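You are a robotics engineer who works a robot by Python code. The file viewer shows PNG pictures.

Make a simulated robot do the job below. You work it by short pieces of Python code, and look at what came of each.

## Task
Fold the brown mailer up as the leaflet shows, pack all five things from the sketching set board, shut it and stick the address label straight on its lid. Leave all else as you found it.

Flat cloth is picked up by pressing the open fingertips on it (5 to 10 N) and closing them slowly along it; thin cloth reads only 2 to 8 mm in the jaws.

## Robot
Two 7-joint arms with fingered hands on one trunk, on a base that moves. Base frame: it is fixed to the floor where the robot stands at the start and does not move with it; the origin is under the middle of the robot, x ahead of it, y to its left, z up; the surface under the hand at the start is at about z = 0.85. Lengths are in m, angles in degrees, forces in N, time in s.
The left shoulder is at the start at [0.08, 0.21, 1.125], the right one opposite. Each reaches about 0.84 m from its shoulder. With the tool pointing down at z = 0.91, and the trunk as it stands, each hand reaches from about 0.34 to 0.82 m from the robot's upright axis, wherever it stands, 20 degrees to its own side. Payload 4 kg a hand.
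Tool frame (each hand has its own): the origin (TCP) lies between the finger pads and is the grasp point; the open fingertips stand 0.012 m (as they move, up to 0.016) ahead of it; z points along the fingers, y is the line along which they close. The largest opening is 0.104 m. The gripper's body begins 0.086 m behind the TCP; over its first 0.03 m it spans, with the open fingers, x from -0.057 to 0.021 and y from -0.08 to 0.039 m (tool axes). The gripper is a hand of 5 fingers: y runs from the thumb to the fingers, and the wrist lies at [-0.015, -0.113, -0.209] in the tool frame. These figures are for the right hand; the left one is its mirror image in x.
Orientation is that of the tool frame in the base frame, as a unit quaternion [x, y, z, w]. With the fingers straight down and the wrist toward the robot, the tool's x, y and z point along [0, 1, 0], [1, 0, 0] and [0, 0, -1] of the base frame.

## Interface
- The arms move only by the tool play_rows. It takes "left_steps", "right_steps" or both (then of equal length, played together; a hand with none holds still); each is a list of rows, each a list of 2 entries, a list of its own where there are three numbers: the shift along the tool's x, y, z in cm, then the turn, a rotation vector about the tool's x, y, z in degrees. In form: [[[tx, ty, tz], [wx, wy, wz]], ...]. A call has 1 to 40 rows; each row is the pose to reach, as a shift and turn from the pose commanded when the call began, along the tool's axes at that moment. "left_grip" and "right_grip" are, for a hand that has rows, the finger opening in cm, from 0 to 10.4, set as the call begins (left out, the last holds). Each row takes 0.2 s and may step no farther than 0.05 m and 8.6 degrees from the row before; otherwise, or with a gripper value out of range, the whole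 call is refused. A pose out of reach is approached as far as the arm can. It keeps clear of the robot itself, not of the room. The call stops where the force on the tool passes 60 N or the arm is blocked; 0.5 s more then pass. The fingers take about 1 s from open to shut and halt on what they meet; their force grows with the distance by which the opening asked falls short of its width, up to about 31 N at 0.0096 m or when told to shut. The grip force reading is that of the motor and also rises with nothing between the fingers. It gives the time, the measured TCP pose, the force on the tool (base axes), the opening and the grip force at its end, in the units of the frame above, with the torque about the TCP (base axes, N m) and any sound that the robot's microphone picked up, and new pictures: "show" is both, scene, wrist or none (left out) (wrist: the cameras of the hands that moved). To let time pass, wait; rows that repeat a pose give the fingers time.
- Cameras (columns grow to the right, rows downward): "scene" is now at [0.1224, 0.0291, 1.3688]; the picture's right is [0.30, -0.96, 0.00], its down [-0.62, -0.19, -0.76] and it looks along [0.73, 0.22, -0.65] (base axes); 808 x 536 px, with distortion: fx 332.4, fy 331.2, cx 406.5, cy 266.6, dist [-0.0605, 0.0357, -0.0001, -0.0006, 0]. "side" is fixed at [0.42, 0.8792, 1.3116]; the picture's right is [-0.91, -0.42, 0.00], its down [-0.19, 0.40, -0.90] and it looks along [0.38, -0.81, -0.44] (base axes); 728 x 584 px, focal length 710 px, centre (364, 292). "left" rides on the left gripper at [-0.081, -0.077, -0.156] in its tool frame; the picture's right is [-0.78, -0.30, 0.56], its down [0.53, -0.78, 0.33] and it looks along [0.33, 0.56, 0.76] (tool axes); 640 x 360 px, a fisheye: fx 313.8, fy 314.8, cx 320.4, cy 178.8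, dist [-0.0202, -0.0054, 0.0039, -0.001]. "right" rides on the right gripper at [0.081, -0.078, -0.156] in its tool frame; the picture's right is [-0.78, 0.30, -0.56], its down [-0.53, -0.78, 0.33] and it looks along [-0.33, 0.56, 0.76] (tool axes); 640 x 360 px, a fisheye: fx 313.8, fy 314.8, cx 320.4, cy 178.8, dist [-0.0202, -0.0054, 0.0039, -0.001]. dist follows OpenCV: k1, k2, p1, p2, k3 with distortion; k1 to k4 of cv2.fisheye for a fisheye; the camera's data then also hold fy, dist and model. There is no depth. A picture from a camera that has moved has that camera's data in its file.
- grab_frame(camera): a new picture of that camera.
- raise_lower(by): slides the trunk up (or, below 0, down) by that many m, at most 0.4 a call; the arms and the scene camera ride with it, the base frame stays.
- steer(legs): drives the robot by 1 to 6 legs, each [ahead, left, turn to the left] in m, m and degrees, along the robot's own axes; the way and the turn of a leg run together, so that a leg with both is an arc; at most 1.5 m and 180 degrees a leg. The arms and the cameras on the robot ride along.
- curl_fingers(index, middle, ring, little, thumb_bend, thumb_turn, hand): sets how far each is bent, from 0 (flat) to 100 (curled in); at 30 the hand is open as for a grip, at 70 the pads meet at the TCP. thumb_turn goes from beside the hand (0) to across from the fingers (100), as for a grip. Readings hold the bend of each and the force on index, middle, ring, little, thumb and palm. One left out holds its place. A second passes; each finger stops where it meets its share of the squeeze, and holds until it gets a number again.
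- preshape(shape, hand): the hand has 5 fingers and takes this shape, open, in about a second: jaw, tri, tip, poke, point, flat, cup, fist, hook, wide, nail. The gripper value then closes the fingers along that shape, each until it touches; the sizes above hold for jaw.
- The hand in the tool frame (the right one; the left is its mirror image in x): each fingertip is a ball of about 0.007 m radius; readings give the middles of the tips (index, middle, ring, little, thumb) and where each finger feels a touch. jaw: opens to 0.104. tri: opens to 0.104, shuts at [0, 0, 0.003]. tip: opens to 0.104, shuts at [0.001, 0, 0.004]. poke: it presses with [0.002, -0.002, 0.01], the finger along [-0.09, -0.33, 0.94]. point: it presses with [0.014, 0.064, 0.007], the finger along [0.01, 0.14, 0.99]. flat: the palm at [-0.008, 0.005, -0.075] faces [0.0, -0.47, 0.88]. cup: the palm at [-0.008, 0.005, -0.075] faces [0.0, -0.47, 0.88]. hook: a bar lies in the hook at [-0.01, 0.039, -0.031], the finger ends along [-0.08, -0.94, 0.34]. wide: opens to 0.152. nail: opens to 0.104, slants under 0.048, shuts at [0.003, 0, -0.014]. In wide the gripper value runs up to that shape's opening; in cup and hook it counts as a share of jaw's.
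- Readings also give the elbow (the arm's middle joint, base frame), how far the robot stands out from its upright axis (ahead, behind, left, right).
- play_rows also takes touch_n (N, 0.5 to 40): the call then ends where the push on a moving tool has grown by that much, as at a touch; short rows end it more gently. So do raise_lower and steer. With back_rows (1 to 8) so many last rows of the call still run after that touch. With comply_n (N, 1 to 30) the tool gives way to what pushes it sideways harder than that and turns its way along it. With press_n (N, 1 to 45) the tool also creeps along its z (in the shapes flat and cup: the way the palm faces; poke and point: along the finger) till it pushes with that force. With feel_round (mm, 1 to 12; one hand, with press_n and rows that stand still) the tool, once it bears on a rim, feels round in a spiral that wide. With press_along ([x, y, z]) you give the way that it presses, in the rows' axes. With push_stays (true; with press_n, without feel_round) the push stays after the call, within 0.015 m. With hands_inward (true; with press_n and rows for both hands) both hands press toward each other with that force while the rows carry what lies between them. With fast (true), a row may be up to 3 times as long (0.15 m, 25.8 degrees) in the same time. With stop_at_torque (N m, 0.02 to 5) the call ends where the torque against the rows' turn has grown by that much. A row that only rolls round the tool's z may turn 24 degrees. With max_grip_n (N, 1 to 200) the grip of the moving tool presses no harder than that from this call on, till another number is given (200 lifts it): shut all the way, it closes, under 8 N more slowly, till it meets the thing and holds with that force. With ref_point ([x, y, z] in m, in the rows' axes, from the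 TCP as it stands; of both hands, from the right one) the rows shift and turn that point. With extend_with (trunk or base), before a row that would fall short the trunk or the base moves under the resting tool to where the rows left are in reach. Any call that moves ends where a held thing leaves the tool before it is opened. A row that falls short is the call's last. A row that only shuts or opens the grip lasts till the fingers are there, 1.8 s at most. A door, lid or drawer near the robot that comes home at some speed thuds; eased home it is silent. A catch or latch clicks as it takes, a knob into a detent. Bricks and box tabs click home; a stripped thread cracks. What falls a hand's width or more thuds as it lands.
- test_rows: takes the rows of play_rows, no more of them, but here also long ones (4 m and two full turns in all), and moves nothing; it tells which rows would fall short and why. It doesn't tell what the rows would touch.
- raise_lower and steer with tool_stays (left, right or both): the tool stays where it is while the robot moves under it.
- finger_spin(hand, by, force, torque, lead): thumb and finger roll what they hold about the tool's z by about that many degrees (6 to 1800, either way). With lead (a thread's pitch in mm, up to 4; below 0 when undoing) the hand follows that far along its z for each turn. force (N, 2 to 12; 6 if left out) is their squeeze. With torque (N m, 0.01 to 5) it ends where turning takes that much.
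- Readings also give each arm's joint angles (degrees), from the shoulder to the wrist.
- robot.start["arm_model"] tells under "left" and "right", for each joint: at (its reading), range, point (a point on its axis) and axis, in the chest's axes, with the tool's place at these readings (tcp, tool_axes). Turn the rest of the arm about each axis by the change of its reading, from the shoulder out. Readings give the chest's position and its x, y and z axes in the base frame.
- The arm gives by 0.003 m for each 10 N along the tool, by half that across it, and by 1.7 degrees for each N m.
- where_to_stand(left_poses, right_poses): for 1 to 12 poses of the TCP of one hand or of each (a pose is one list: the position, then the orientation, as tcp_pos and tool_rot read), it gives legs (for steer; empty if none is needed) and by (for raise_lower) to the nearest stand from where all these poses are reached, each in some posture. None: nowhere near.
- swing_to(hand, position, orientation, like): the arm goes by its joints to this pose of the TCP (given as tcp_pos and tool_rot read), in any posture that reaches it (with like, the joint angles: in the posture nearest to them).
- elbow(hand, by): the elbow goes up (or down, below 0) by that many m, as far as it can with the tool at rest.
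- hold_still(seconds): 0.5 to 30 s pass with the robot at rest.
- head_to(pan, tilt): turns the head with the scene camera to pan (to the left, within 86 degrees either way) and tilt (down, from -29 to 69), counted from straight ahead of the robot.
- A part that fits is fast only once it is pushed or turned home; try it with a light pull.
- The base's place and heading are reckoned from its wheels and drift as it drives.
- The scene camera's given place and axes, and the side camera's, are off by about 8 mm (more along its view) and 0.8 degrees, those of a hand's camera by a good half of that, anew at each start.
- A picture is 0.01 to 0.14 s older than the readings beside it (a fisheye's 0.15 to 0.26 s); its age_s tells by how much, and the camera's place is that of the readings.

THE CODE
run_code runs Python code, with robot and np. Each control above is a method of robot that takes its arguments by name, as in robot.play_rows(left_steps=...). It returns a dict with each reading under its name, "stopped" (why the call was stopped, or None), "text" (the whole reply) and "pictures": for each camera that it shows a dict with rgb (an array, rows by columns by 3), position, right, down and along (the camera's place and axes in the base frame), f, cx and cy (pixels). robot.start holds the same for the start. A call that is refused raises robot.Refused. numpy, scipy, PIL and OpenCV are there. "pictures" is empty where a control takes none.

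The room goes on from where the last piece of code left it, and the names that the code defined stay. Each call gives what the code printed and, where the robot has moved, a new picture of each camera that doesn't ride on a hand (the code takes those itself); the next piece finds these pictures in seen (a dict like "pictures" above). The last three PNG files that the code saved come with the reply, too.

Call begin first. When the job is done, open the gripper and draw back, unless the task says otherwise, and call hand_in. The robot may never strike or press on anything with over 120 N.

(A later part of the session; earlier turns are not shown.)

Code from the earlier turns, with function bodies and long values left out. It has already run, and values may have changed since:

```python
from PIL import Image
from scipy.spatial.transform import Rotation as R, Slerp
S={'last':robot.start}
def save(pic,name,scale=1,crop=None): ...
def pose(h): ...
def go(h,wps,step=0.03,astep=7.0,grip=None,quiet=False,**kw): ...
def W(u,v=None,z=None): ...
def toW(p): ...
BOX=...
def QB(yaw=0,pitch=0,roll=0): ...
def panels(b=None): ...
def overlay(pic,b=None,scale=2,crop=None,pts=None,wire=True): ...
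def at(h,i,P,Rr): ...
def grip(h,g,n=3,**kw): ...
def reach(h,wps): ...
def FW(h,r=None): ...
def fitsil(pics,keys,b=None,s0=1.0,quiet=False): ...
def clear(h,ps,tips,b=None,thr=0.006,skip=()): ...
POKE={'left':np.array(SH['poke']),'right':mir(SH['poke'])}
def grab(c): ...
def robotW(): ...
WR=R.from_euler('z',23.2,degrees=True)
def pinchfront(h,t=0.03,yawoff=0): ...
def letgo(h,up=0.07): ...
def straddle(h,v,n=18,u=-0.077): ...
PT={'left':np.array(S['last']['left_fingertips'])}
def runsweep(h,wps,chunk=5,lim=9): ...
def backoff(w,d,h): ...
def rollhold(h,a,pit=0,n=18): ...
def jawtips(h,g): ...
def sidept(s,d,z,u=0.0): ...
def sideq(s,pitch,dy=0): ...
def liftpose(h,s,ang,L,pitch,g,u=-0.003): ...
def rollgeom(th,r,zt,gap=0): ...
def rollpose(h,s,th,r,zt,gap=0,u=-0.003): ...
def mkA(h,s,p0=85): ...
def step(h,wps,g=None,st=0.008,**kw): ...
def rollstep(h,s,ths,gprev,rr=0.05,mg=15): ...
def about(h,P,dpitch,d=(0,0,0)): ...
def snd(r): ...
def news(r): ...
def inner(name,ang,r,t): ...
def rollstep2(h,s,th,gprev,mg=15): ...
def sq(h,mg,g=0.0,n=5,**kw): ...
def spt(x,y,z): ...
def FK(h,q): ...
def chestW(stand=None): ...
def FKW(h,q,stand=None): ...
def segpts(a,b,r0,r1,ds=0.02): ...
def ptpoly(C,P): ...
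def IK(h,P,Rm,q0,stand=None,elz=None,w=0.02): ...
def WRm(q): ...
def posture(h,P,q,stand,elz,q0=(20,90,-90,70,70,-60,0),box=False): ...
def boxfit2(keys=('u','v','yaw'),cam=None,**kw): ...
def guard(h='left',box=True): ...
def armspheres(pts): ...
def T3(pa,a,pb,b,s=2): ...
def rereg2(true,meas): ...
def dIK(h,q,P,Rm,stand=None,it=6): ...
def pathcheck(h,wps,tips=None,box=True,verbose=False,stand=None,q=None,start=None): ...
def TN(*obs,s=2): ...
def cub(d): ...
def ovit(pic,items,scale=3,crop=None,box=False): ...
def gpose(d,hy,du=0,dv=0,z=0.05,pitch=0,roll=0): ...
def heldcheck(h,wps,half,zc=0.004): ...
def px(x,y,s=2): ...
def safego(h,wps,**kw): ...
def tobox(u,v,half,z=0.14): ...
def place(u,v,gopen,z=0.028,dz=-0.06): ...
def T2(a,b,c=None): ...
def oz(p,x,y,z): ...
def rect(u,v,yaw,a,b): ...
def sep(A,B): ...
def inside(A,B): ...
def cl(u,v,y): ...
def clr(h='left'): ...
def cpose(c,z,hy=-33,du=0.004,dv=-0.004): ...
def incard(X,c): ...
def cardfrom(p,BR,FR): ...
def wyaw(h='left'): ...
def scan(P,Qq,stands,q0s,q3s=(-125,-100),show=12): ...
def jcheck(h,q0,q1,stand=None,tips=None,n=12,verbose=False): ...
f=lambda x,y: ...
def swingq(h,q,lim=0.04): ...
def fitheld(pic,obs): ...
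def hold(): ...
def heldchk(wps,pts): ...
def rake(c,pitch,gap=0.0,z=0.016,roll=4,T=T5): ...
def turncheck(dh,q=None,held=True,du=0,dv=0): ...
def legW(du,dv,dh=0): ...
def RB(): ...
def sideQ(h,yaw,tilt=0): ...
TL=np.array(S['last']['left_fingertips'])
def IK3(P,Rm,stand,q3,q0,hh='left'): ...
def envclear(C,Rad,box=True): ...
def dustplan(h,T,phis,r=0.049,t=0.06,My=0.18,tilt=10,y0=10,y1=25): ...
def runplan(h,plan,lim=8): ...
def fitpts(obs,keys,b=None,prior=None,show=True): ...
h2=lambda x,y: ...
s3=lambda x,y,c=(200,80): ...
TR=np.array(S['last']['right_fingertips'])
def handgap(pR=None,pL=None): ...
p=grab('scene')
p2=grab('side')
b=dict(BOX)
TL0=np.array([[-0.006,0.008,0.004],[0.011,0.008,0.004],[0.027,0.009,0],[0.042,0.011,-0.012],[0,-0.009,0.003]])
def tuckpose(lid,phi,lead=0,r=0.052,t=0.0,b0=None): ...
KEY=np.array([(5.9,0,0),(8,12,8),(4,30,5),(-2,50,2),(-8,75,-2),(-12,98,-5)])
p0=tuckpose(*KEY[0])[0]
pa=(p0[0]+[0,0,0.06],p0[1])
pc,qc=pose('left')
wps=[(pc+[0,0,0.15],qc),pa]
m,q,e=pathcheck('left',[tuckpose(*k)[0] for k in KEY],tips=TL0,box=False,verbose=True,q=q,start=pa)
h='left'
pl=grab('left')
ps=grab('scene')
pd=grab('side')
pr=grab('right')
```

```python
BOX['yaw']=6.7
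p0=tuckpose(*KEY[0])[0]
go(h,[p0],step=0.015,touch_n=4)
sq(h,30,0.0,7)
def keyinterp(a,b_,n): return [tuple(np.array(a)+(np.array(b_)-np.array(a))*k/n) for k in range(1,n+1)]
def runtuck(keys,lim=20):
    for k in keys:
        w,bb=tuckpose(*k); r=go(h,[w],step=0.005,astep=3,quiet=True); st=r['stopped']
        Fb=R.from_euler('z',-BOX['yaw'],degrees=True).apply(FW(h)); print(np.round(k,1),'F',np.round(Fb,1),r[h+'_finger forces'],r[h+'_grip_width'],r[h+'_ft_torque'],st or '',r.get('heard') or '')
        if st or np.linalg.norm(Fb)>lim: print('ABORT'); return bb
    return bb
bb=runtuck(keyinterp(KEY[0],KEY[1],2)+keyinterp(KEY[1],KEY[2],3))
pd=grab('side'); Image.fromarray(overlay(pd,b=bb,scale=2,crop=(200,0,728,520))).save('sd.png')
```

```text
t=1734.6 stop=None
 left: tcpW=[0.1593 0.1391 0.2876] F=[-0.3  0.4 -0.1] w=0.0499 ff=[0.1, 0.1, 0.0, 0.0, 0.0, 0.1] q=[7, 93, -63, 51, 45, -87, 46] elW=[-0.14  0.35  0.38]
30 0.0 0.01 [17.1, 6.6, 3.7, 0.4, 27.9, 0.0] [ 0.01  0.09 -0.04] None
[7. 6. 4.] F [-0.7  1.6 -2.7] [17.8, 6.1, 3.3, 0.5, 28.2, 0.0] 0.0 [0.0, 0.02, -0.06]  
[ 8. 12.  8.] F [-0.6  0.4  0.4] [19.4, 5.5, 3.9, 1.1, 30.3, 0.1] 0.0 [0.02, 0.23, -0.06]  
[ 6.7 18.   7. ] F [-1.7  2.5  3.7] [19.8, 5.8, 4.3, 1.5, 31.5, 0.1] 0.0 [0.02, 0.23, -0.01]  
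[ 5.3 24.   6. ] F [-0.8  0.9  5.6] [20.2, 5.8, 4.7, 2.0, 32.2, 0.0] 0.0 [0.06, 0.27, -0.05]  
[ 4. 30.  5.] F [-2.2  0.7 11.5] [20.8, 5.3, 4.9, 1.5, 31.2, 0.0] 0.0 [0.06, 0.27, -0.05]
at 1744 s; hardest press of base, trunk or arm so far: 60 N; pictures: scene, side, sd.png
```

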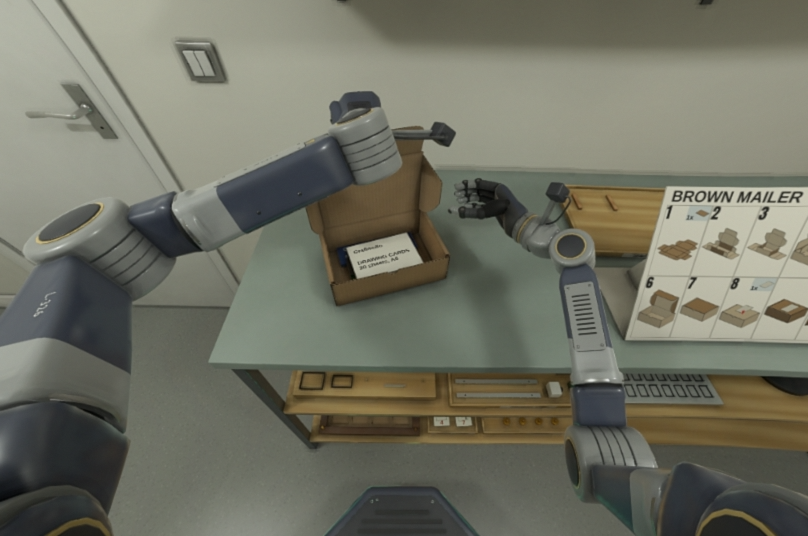

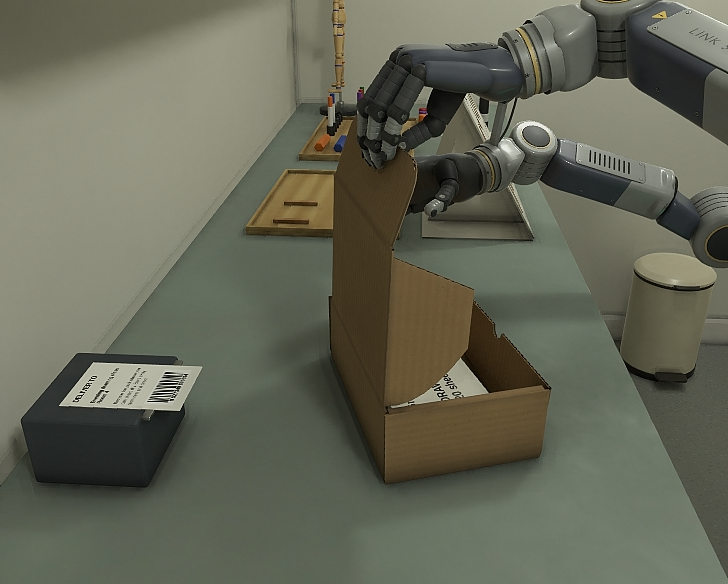

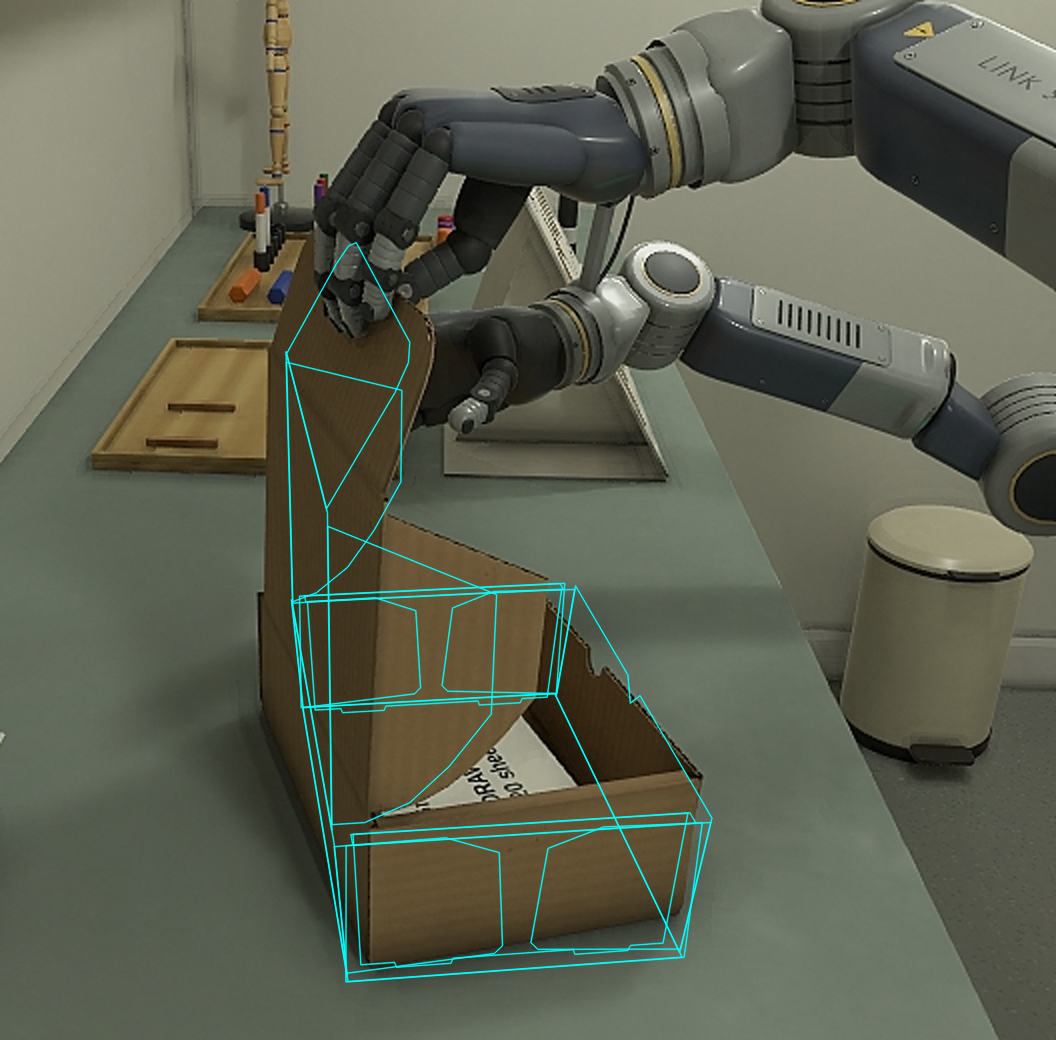

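```python
ps=grab('scene'); pr=grab('right'); pl=grab('left')
b=dict(bb); b['yaw']=16; b['v']=0.115; b['back']=88; b['front']=88; b['lid']=3
fitsil([ps,pr,pl],['u','v','yaw','lid','tuck'],b); fitsil([ps,pr,pl],['u','v','yaw','lid','tuck','front','back'],b,s0=0.5)
panels(b); o,M=panels.FR['tuck']; print('tips in tuck frame',np.round((pose(h)[0]+pose(h)[1].apply(S['last']['left_fingertips'])-o)@M,4)); print(S['last']['left_fingertips'],S['last'].get('left_touch'))
Image.fromarray(overlay(ps,b=b,scale=3,crop=(260,80,520,340))).save('ov.png'); Image.fromarray(overlay(pr,b=b,scale=2)).save('r.png'); Image.fromarray(overlay(pl,b=b,scale=2)).save('l.png')
```

```text
sil {'u': 0.078, 'v': 0.116, 'yaw': 15.4, 'lid': 3.0, 'tuck': 18.4}
sil {'u': 0.078, 'v': 0.116, 'yaw': 15.4, 'lid': 3.0, 'tuck': 18.4, 'front': 88.0, 'back': 88.0}
tips in tuck frame [[ 0.0504 -0.0053 -0.0035]
 [ 0.0497  0.0121 -0.0051]
 [ 0.0519  0.0293 -0.0051]
 [ 0.0632  0.0456 -0.0047]
 [ 0.0495  0.0025  0.0074]]
[[-0.0064, 0.0033, 0.0042], [0.0111, 0.0025, 0.0038], [0.028, 0.0009, 0.0002], [0.0435, 0.0015, -0.0121], [-0.0002, -0.0083, 0.0016]] [[-0.006, 0.0007, 0.0033], [0.01, -0.0019, 0.0016], [0.0264, -0.0038, -0.0006], [0.0447, -0.002, -0.0128], [0.0003, -0.0047, 0.0032]]
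at 1744 s; hardest press of base, trunk or arm so far: 60 N; pictures: ov.png, r.png, l.png
```

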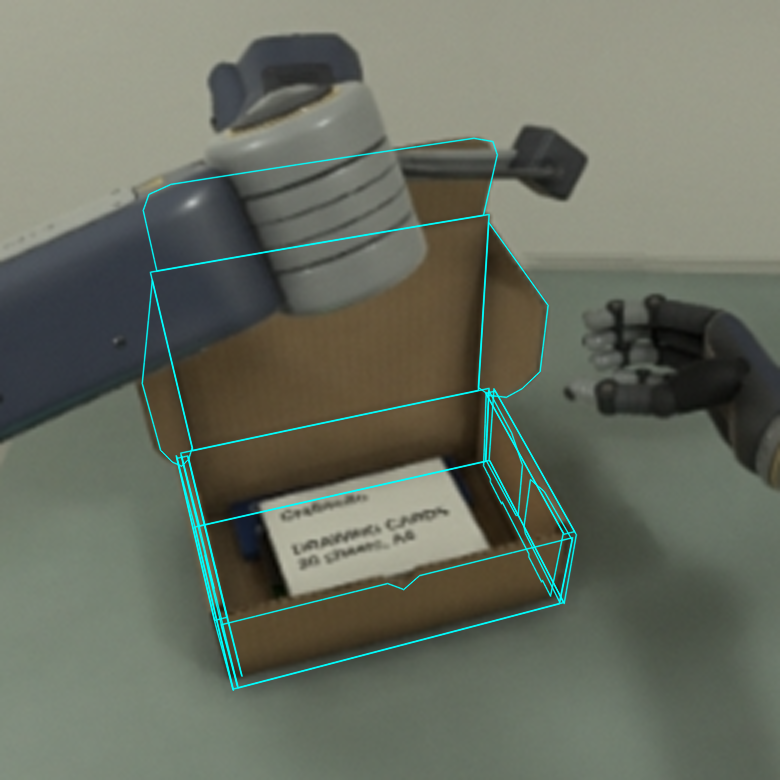

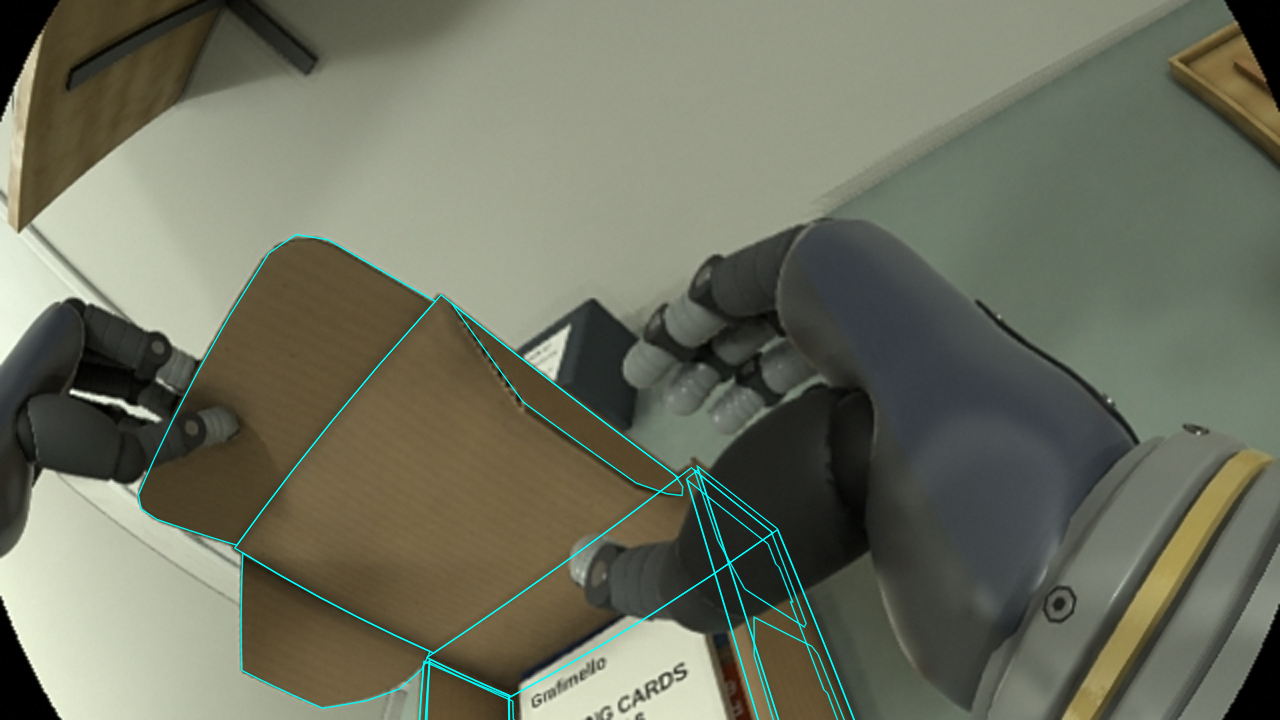

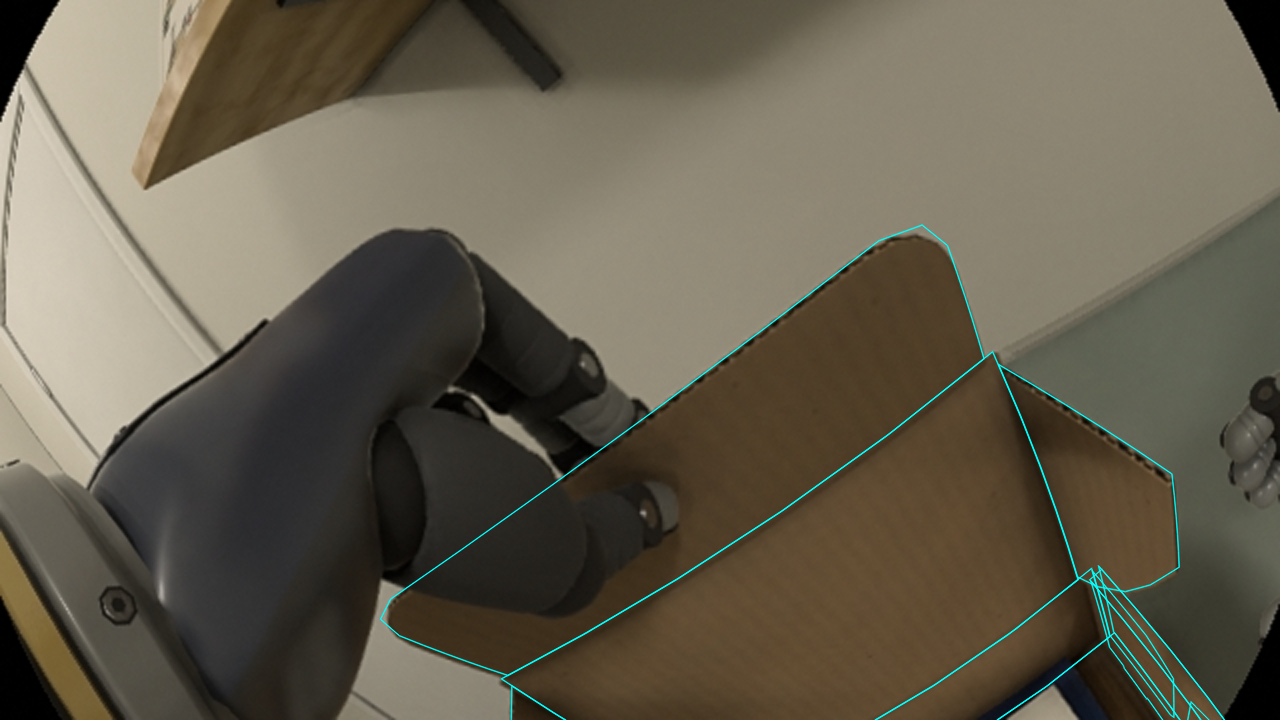

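```python
BOX.update(b); BOX['lid']=3.0
PINCH=np.array([0.001,-0.002,0.003]); pc,qc=pose(h); panels(BOX); o,M=panels.FR['tuck']; loc=(pc+qc.apply(PINCH)-o)@M; print(loc)
AB0=BOX['back']+BOX['lid']+BOX['tuck']-90+15; Q0=qc; LOC=loc.copy()
def tuckpose(lid,phi,lead=0,b0=None):
    bb=dict(b0 or BOX); bb['lid']=lid; bb['tuck']=phi; panels(bb); o,M=panels.FR['tuck']; P=o+M@LOC
    ab=bb['back']+lid+phi-90+lead
    return at('left',PINCH,P,R.from_rotvec(-M[:,1]*np.radians(ab-AB0))*Q0),bb
KEY=np.array([(3,18.4,15),(1,35,10),(-4,55,5),(-9,78,0),(-13,98,-4)])
for k in KEY:
    w,bb=tuckpose(*k); print(k,np.round(toW(w[0]),3),np.round(WR.inv().apply(w[1].apply([0,0,1])),2),clear('left',w,S['last']['left_fingertips'],bb,thr=0.02),handgap(pL=w))
m,q,e=pathcheck('left',[tuckpose(*k)[0] for k in KEY],box=False)
if reach(h,[tuckpose(*k)[0] for k in KEY]):
    bb=runtuck(keyinterp(KEY[0],KEY[1],3)+keyinterp(KEY[1],KEY[2],3)+keyinterp(KEY[2],KEY[3],2)[:1],lim=22)
    ps=grab('scene'); pr=grab('right'); pl=grab('left'); b=dict(bb); fitsil([ps,pr,pl],['u','v','yaw','lid','tuck'],b)
    Image.fromarray(overlay(pr,b=b,scale=2)).save('r.png'); Image.fromarray(overlay(pl,b=b,scale=2)).save('l.png')
```

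```text
[0.0498 0.0028 0.0009]
[ 3.  18.4 15. ] [0.138 0.134 0.284] [ 0.56  0.07 -0.82] ['tuck/index3:-5'] (0.153, 'cam', 'cam')
[ 1. 35. 10.] [0.132 0.133 0.278] [ 0.69  0.1  -0.72] ['tuck/index3:-5'] (0.136, 'cam', 'cam')
[-4. 55.  5.] [0.135 0.134 0.268] [ 0.8   0.13 -0.59] ['tuck/index3:-5'] (0.128, 'cam', 'cam')
[-9. 78.  0.] [0.139 0.135 0.253] [ 0.91  0.16 -0.39] ['tuck/index3:-5'] (0.098, 'cam', 'thumb2')
[-13.  98.  -4.] [0.146 0.137 0.236] [ 0.96  0.18 -0.19] ['tuck/index3:-5'] (0.075, 'cam', 'thumb3')
path {} err 0.0 q [17, 69, -106, 75, -47, -85, 109] el [-0.17  0.39  0.27]
[ 2.3 23.9 13.3] F [-3.6 -0.1 11.8] [20.7, 5.6, 5.0, 1.6, 30.8, 0.0] 0.0 [0.04, 0.23, -0.03]  
[ 1.7 29.5 11.7] F [-3.  -0.7 11.2] [21.2, 5.9, 5.0, 1.6, 30.4, 0.1] 0.0 [0.08, 0.25, -0.02]  
[ 1. 35. 10.] F [-2.  -2.6 13.9] [21.1, 6.8, 4.6, 1.9, 28.5, 0.0] 0.0 [0.12, 0.1, -0.04]  
[-0.7 41.7  8.3] F [-1.8 -1.3 11. ] [20.2, 8.0, 4.0, 1.5, 27.8, 0.0] 0.0 [0.1, 0.04, -0.02]  
[-2.3 48.3  6.7] F [-1.2 -2.1  9.3] [20.7, 6.2, 4.3, 0.8, 25.8, 0.1] 0.0 [0.09, 0.0, -0.04]  
[-4. 55.  5.] F [-1.4 -4.1  9.5] [21.7, 6.8, 3.9, 0.3, 26.1, 0.0] 0.0 [0.08, -0.03, 0.05]  
[-6.5 66.5  2.5] F [-0.9 -3.7  9.2] [22.0, 6.8, 4.2, 0.3, 26.8, 0.0] 0.0 [0.12, -0.08, 0.0]  
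sil {'u': 0.085, 'v': 0.12, 'yaw': 15.1, 'lid': -4.2, 'tuck': 66.5}
at 1749 s; hardest press of base, trunk or arm so far: 60 N; pictures: scene, side, r.png, l.png
```

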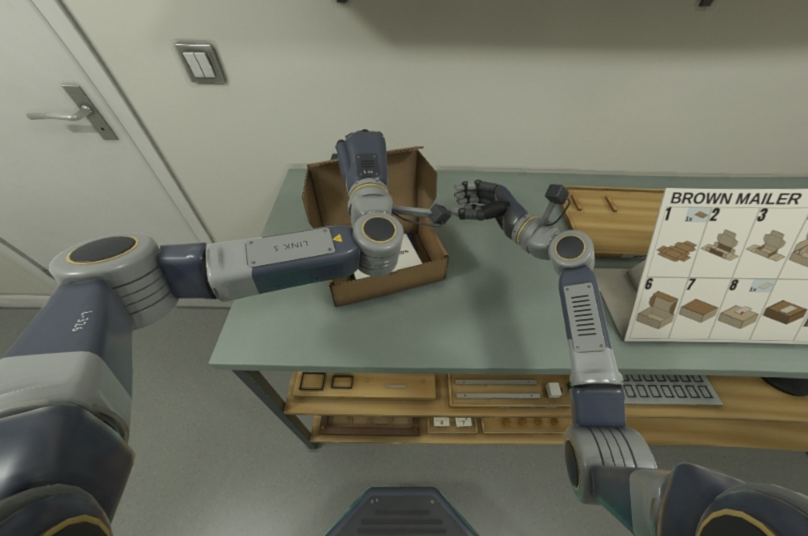

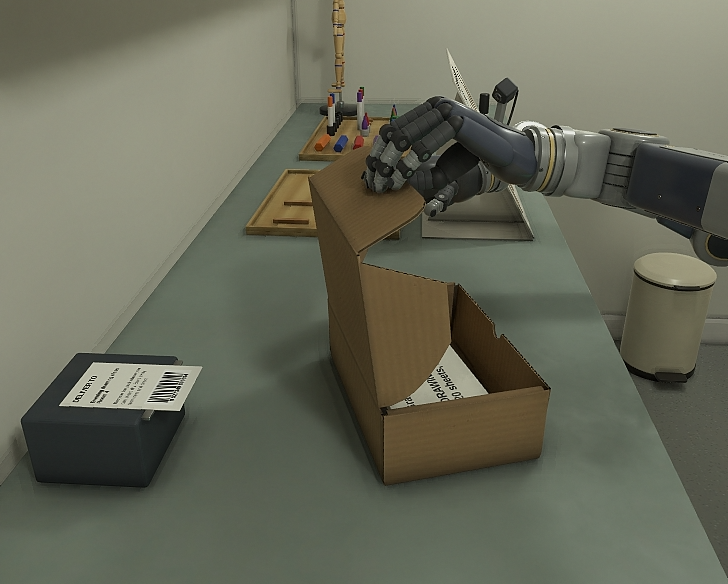

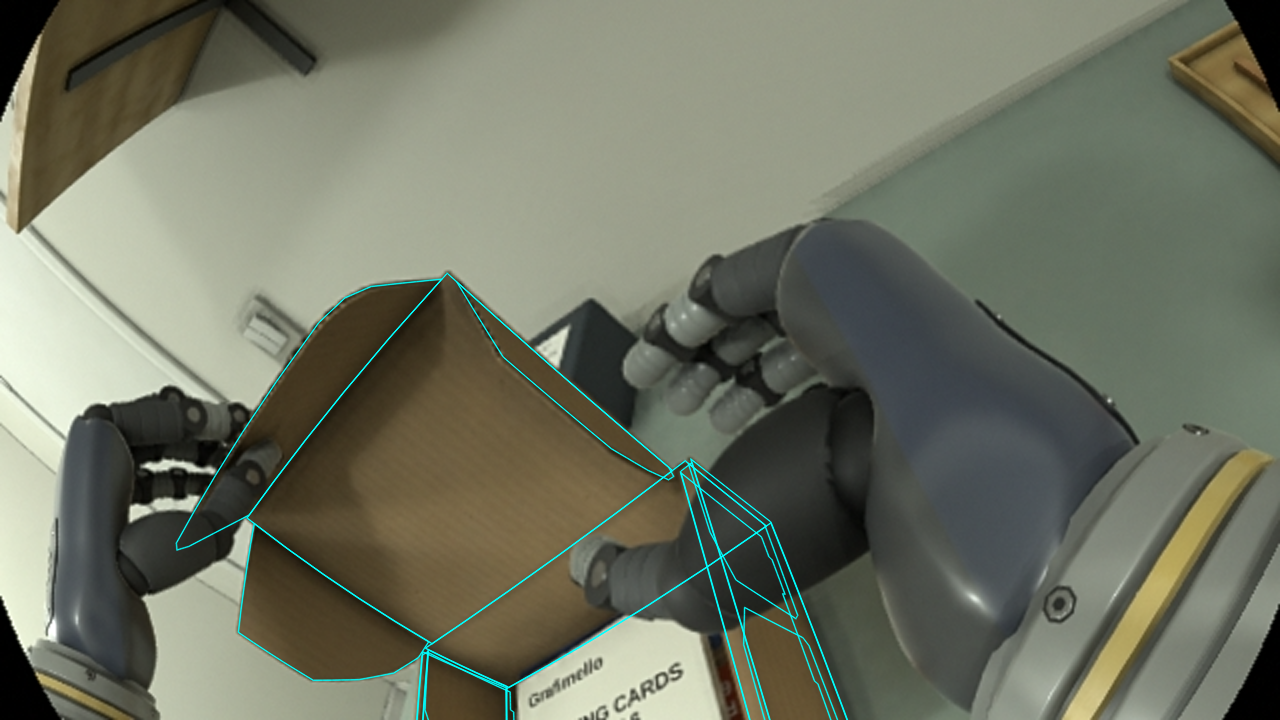

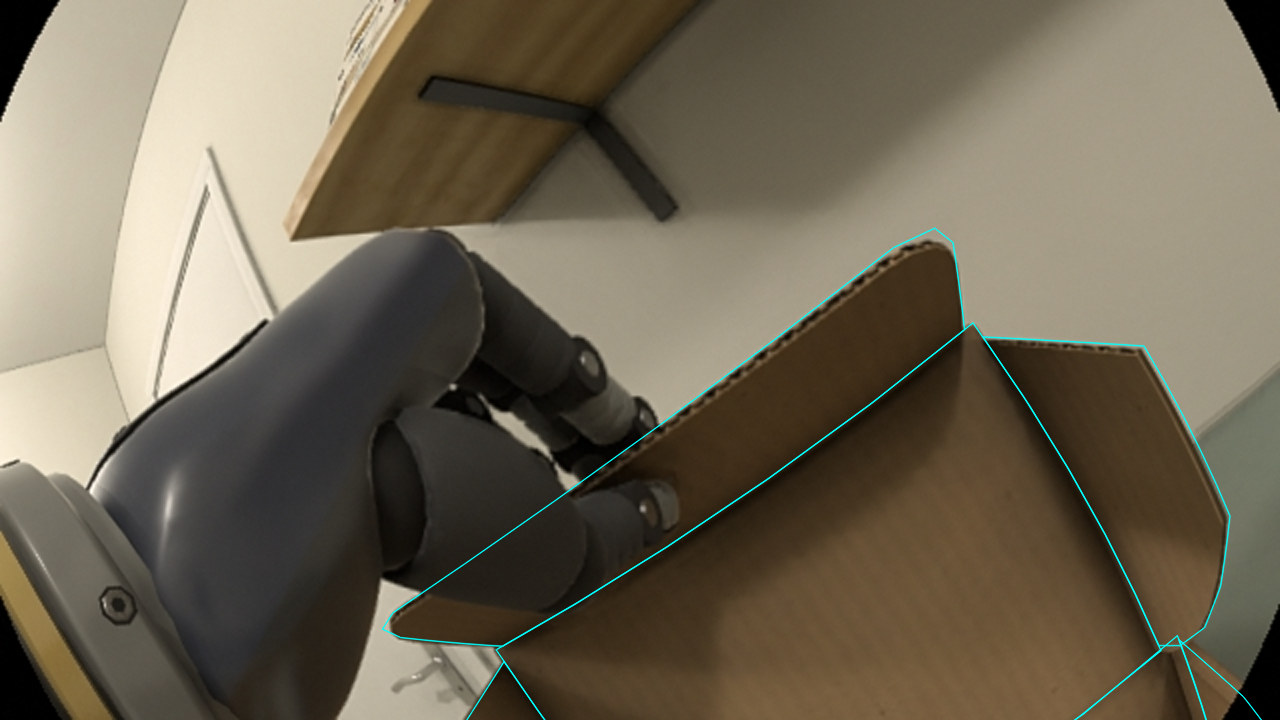

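```python
k0=(-6.5,66.5,2.5); k1=(-10,80,3); k2=(-14,97,3)
m,q,e=pathcheck('left',[tuckpose(*k)[0] for k in (k1,k2)],box=False); print(clear('left',tuckpose(*k2)[0],S['last']['left_fingertips'],tuckpose(*k2)[1],thr=0.03))
bb=runtuck(keyinterp(k0,k1,2)+keyinterp(k1,k2,3),lim=18)
ps=grab('scene'); pr=grab('right'); pl=grab('left'); pd=grab('side'); b=dict(bb); fitsil([ps,pr,pl],['u','v','yaw','lid','tuck'],b)
Image.fromarray(overlay(pr,b=b,scale=2)).save('r.png'); Image.fromarray(overlay(pd,b=b,scale=2,crop=(200,0,728,520))).save('sd.png')
```

```text
path {'tab': [0.099, 0.102]} err 0.0 q [15, 68, -108, 70, -51, -87, 112] el [-0.17  0.38  0.27]
['tuck/index3:-4']
[-8.2 73.2  2.8] F [-0.9 -2.4  7.5] [22.0, 6.4, 3.8, 0.3, 26.8, 0.1] 0.0 [0.02, -0.04, 0.03]  
[-10.  80.   3.] F [-1.4 -1.   5.7] [21.9, 6.4, 3.6, 0.1, 26.8, 0.0] 0.0 [0.05, -0.05, 0.0]  
[-11.3  85.7   3. ] F [-1.2  1.7  7.1] [22.0, 6.6, 3.9, 0.1, 26.9, 0.0] 0.0 [0.04, -0.09, 0.02]  
[-12.7  91.3   3. ] F [-0.6  2.9  5.5] [22.5, 6.5, 3.5, 0.1, 26.7, 0.1] 0.0 [0.04, -0.11, 0.07]  
[-14.  97.   3.] F [-0.5  2.9  5.4] [21.1, 6.1, 2.9, 0.0, 24.9, 0.0] 0.0 [0.05, -0.06, -0.02]  
sil {'u': 0.0965, 'v': 0.12, 'yaw': 11.7, 'lid': 22.0, 'tuck': 40.0}
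at 1753 s; hardest press of base, trunk or arm so far: 60 N; pictures: scene, side, r.png, sd.png
```

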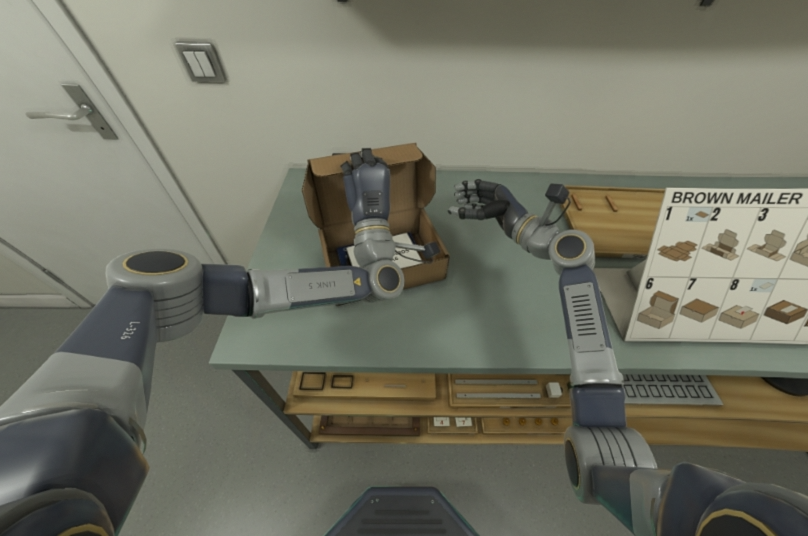

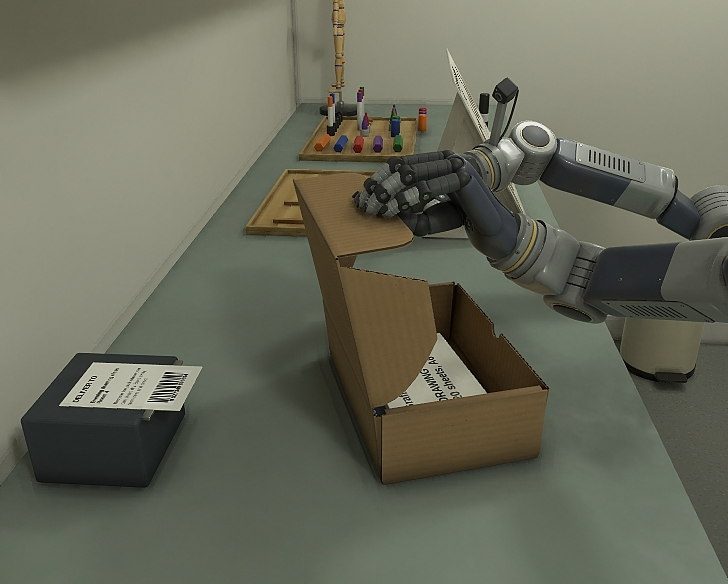

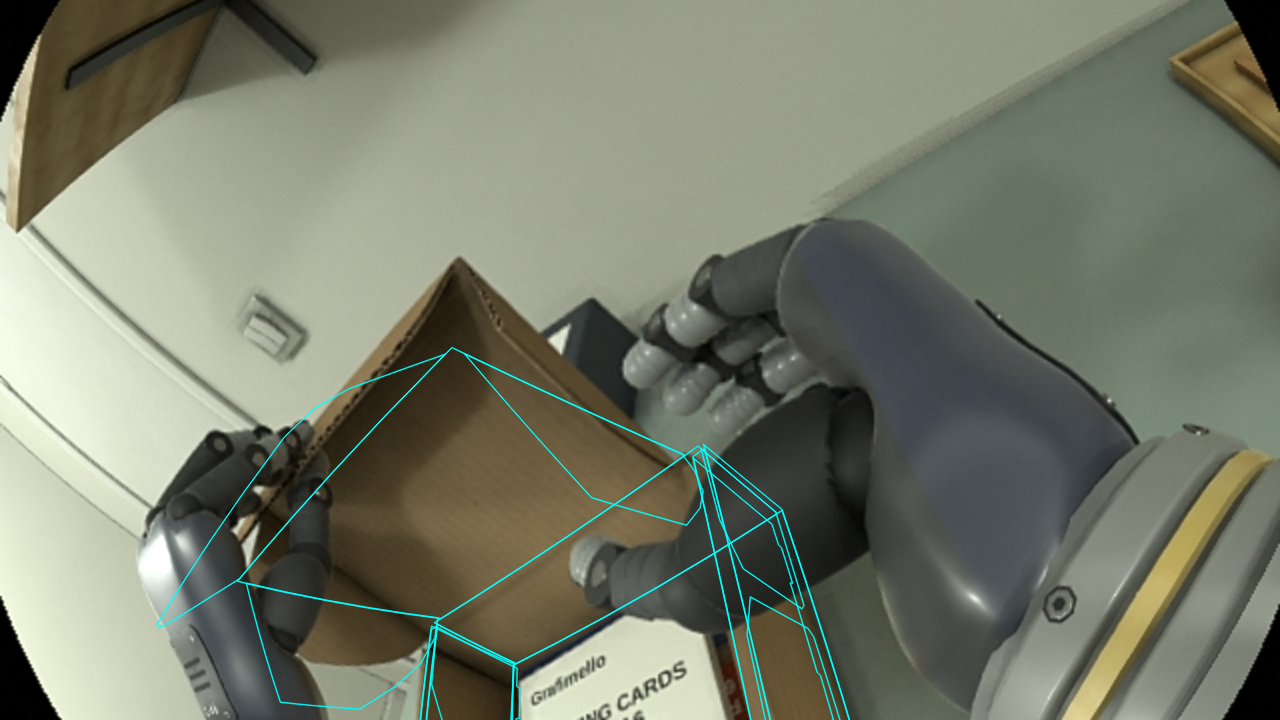

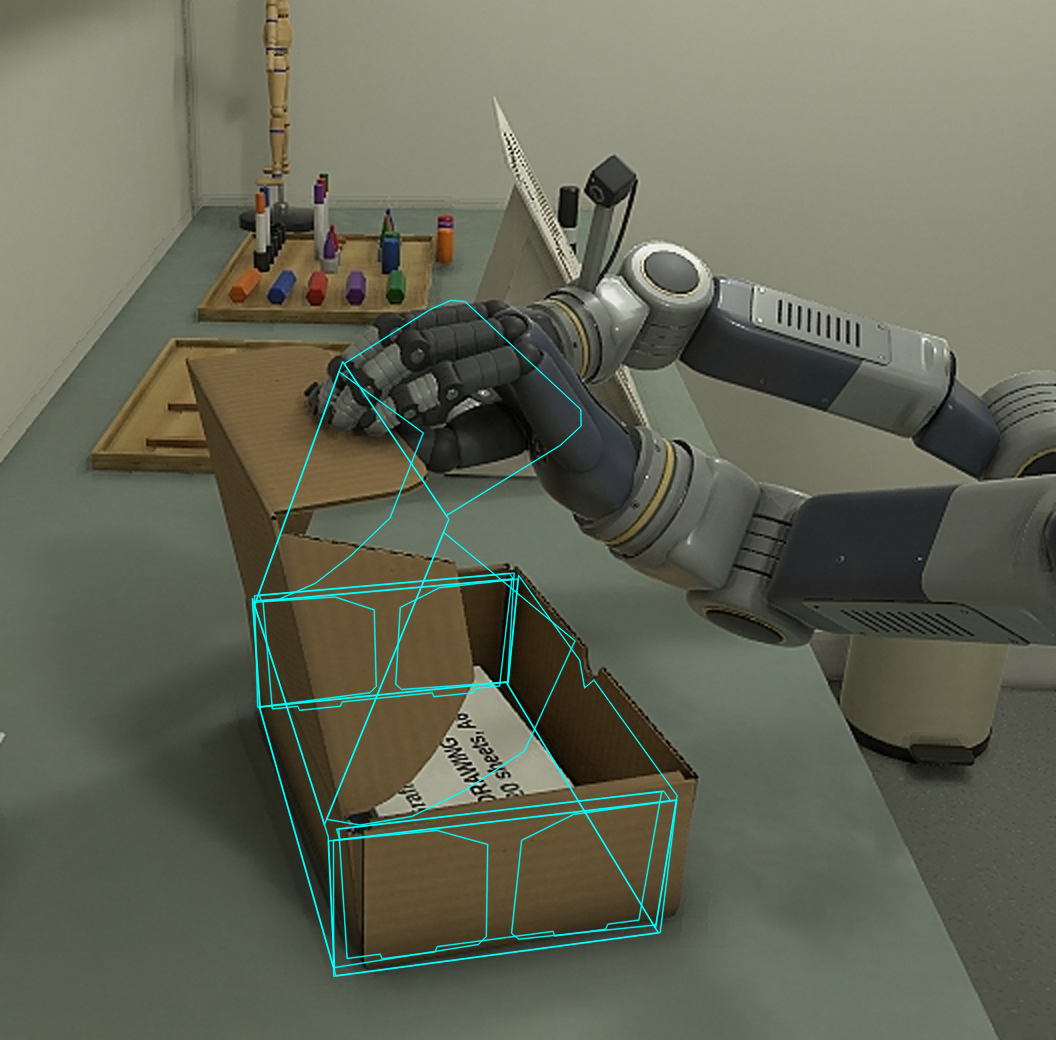

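```python
b=dict(bb); b['back']=84; b['lid']=-10
Image.fromarray(overlay(pd,b=b,scale=2,crop=(200,0,728,520))).save('sd.png'); Image.fromarray(overlay(pr,b=b,scale=2)).save('r.png')
k3=(0,62,3)
bb=runtuck(keyinterp(k2,k3,4),lim=18)
```

```text
[-10.5  88.2   3. ] F [0.4 1.8 2.1] [20.5, 5.3, 2.3, 0.1, 25.4, 0.0] 0.0 [-0.02, -0.04, 0.01]  
[-7.  79.5  3. ] F [-0.6 -1.8  1.7] [20.1, 5.0, 2.0, 0.0, 25.3, 0.0] 0.0 [-0.05, -0.04, 0.0]  
[-3.5 70.8  3. ] F [-0.4 -1.3  1.1] [19.5, 5.0, 2.0, 0.1, 25.7, 0.0] 0.0 [-0.06, -0.07, -0.01]  
[ 0. 62.  3.] F [0.1 1.3 0.9] [19.4, 5.0, 2.2, 0.1, 26.2, 0.0] 0.0 [0.01, -0.05, 0.03]
at 1758 s; hardest press of base, trunk or arm so far: 60 N; pictures: scene, side, sd.png, r.png
```

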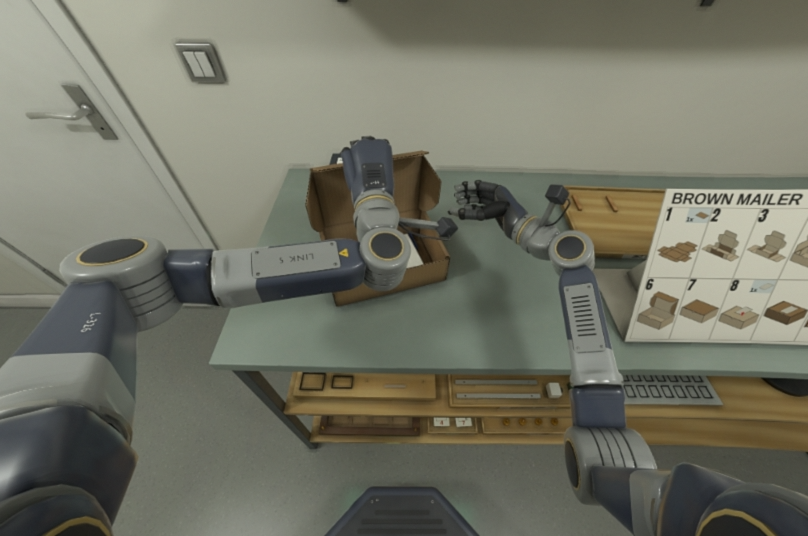

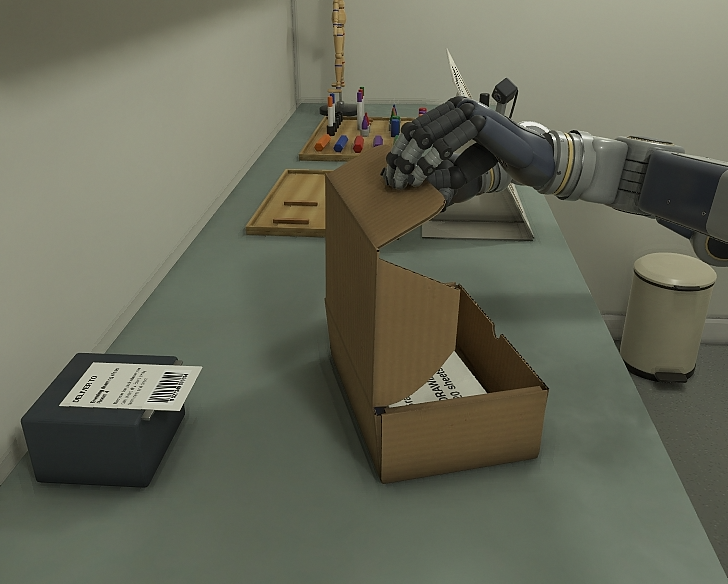

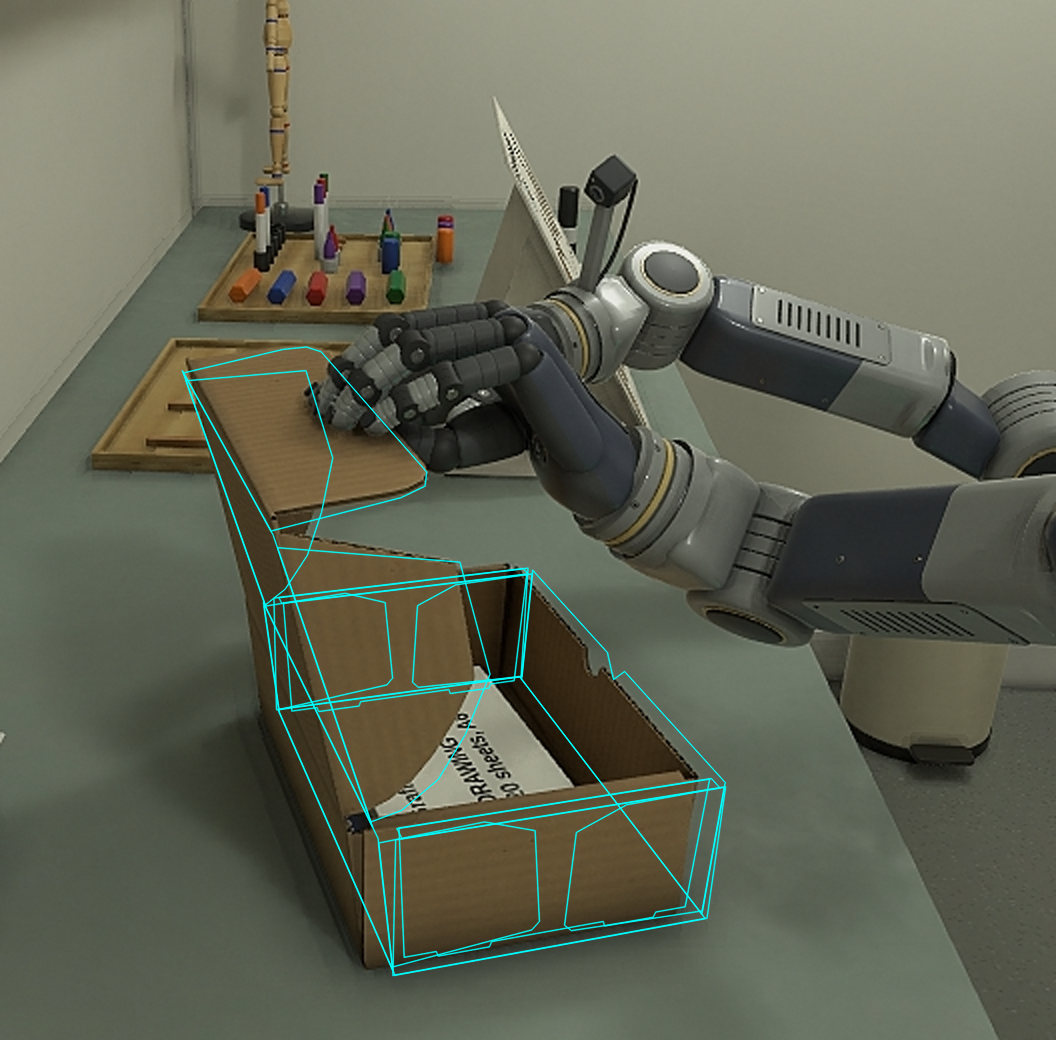

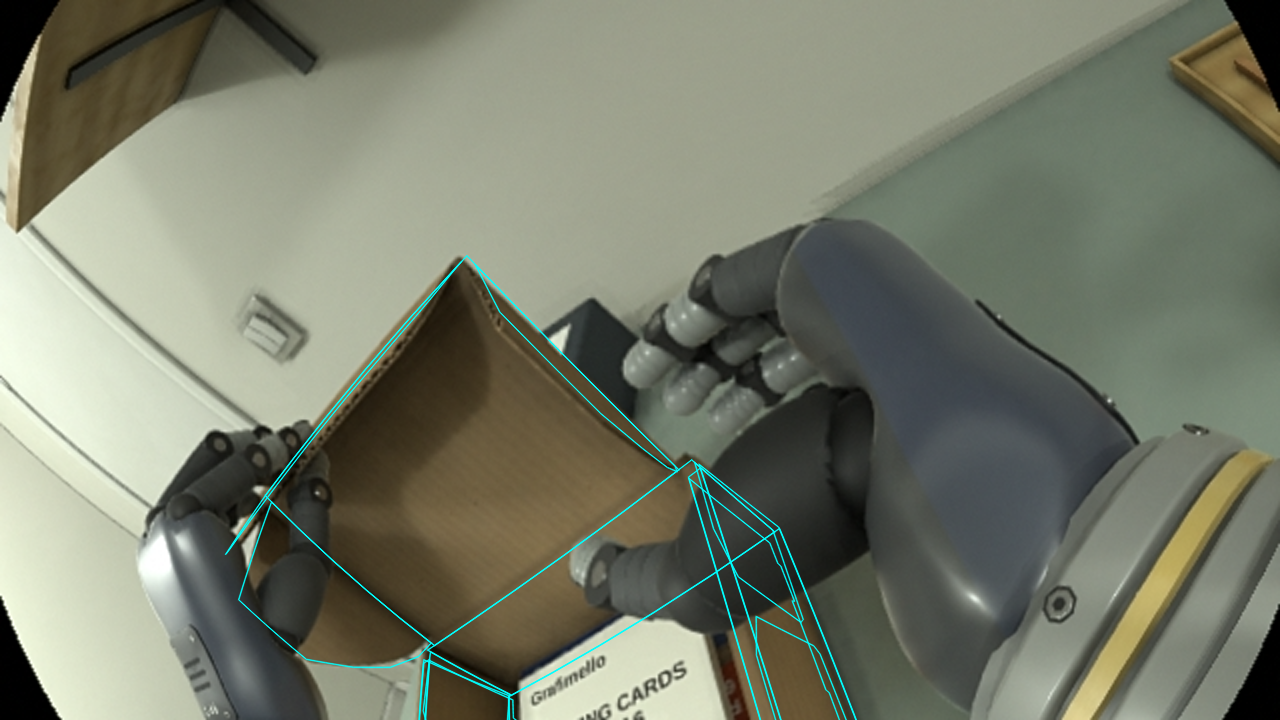

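```python
grip(h,5.0,n=5,max_grip_n=200)
pc,qc=pose(h); go(h,[(pc+qc.apply([0,0,-0.06]),qc)],step=0.015,touch_n=4)
pc,qc=pose(h); BOX.update(lid=3,tuck=60,back=85)
safego(h,[(pc+WR.apply([-0.04,0.08,0.03]),QB(-20,25))],lim=0.025,step=0.025)
ps=grab('scene'); pr=grab('right'); pl=grab('left'); pd=grab('side'); b=dict(BOX); fitsil([ps,pr,pl],['u','v','yaw','lid','tuck'],b); fitsil([ps,pr,pl],['u','v','yaw','lid','tuck','back','front','dL','dR'],b,s0=0.5)
Image.fromarray(overlay(pr,b=b,scale=2)).save('r.png'); Image.fromarray(overlay(pl,b=b,scale=2)).save('l.png'); Image.fromarray(overlay(ps,b=b,scale=3,crop=(260,80,520,340))).save('ov.png')
```

```text
t=1763.5 stop=None
 left: tcpW=[0.0671 0.1186 0.2866] F=[ 0.2  1.  -0.2] w=0.0488 ff=[0.0, 0.1, 0.0, 0.0, 0.0, 0.1] q=[18, 74, -95, 101, -26, -95, 87] elW=[-0.17  0.4   0.29]
path {'box': [0.171, 0.043]} err 0.0 q [39, 83, -64, 112, 36, -87, 57] el [-0.21  0.49  0.32]
 at [0.0277 0.2013 0.3171] [39, 83, -64, 112, 37, -87, 58]  
sil {'u': 0.081, 'v': 0.117, 'yaw': 14.3, 'lid': 1.1, 'tuck': 63.0}
sil {'u': 0.081, 'v': 0.117, 'yaw': 14.3, 'lid': 1.1, 'tuck': 63.0, 'back': 85.0, 'front': 86.9, 'dL': 71.2, 'dR': 74.5}
at 1765 s; hardest press of base, trunk or arm so far: 60 N; pictures: scene, side, r.png, l.png, ov.png
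```

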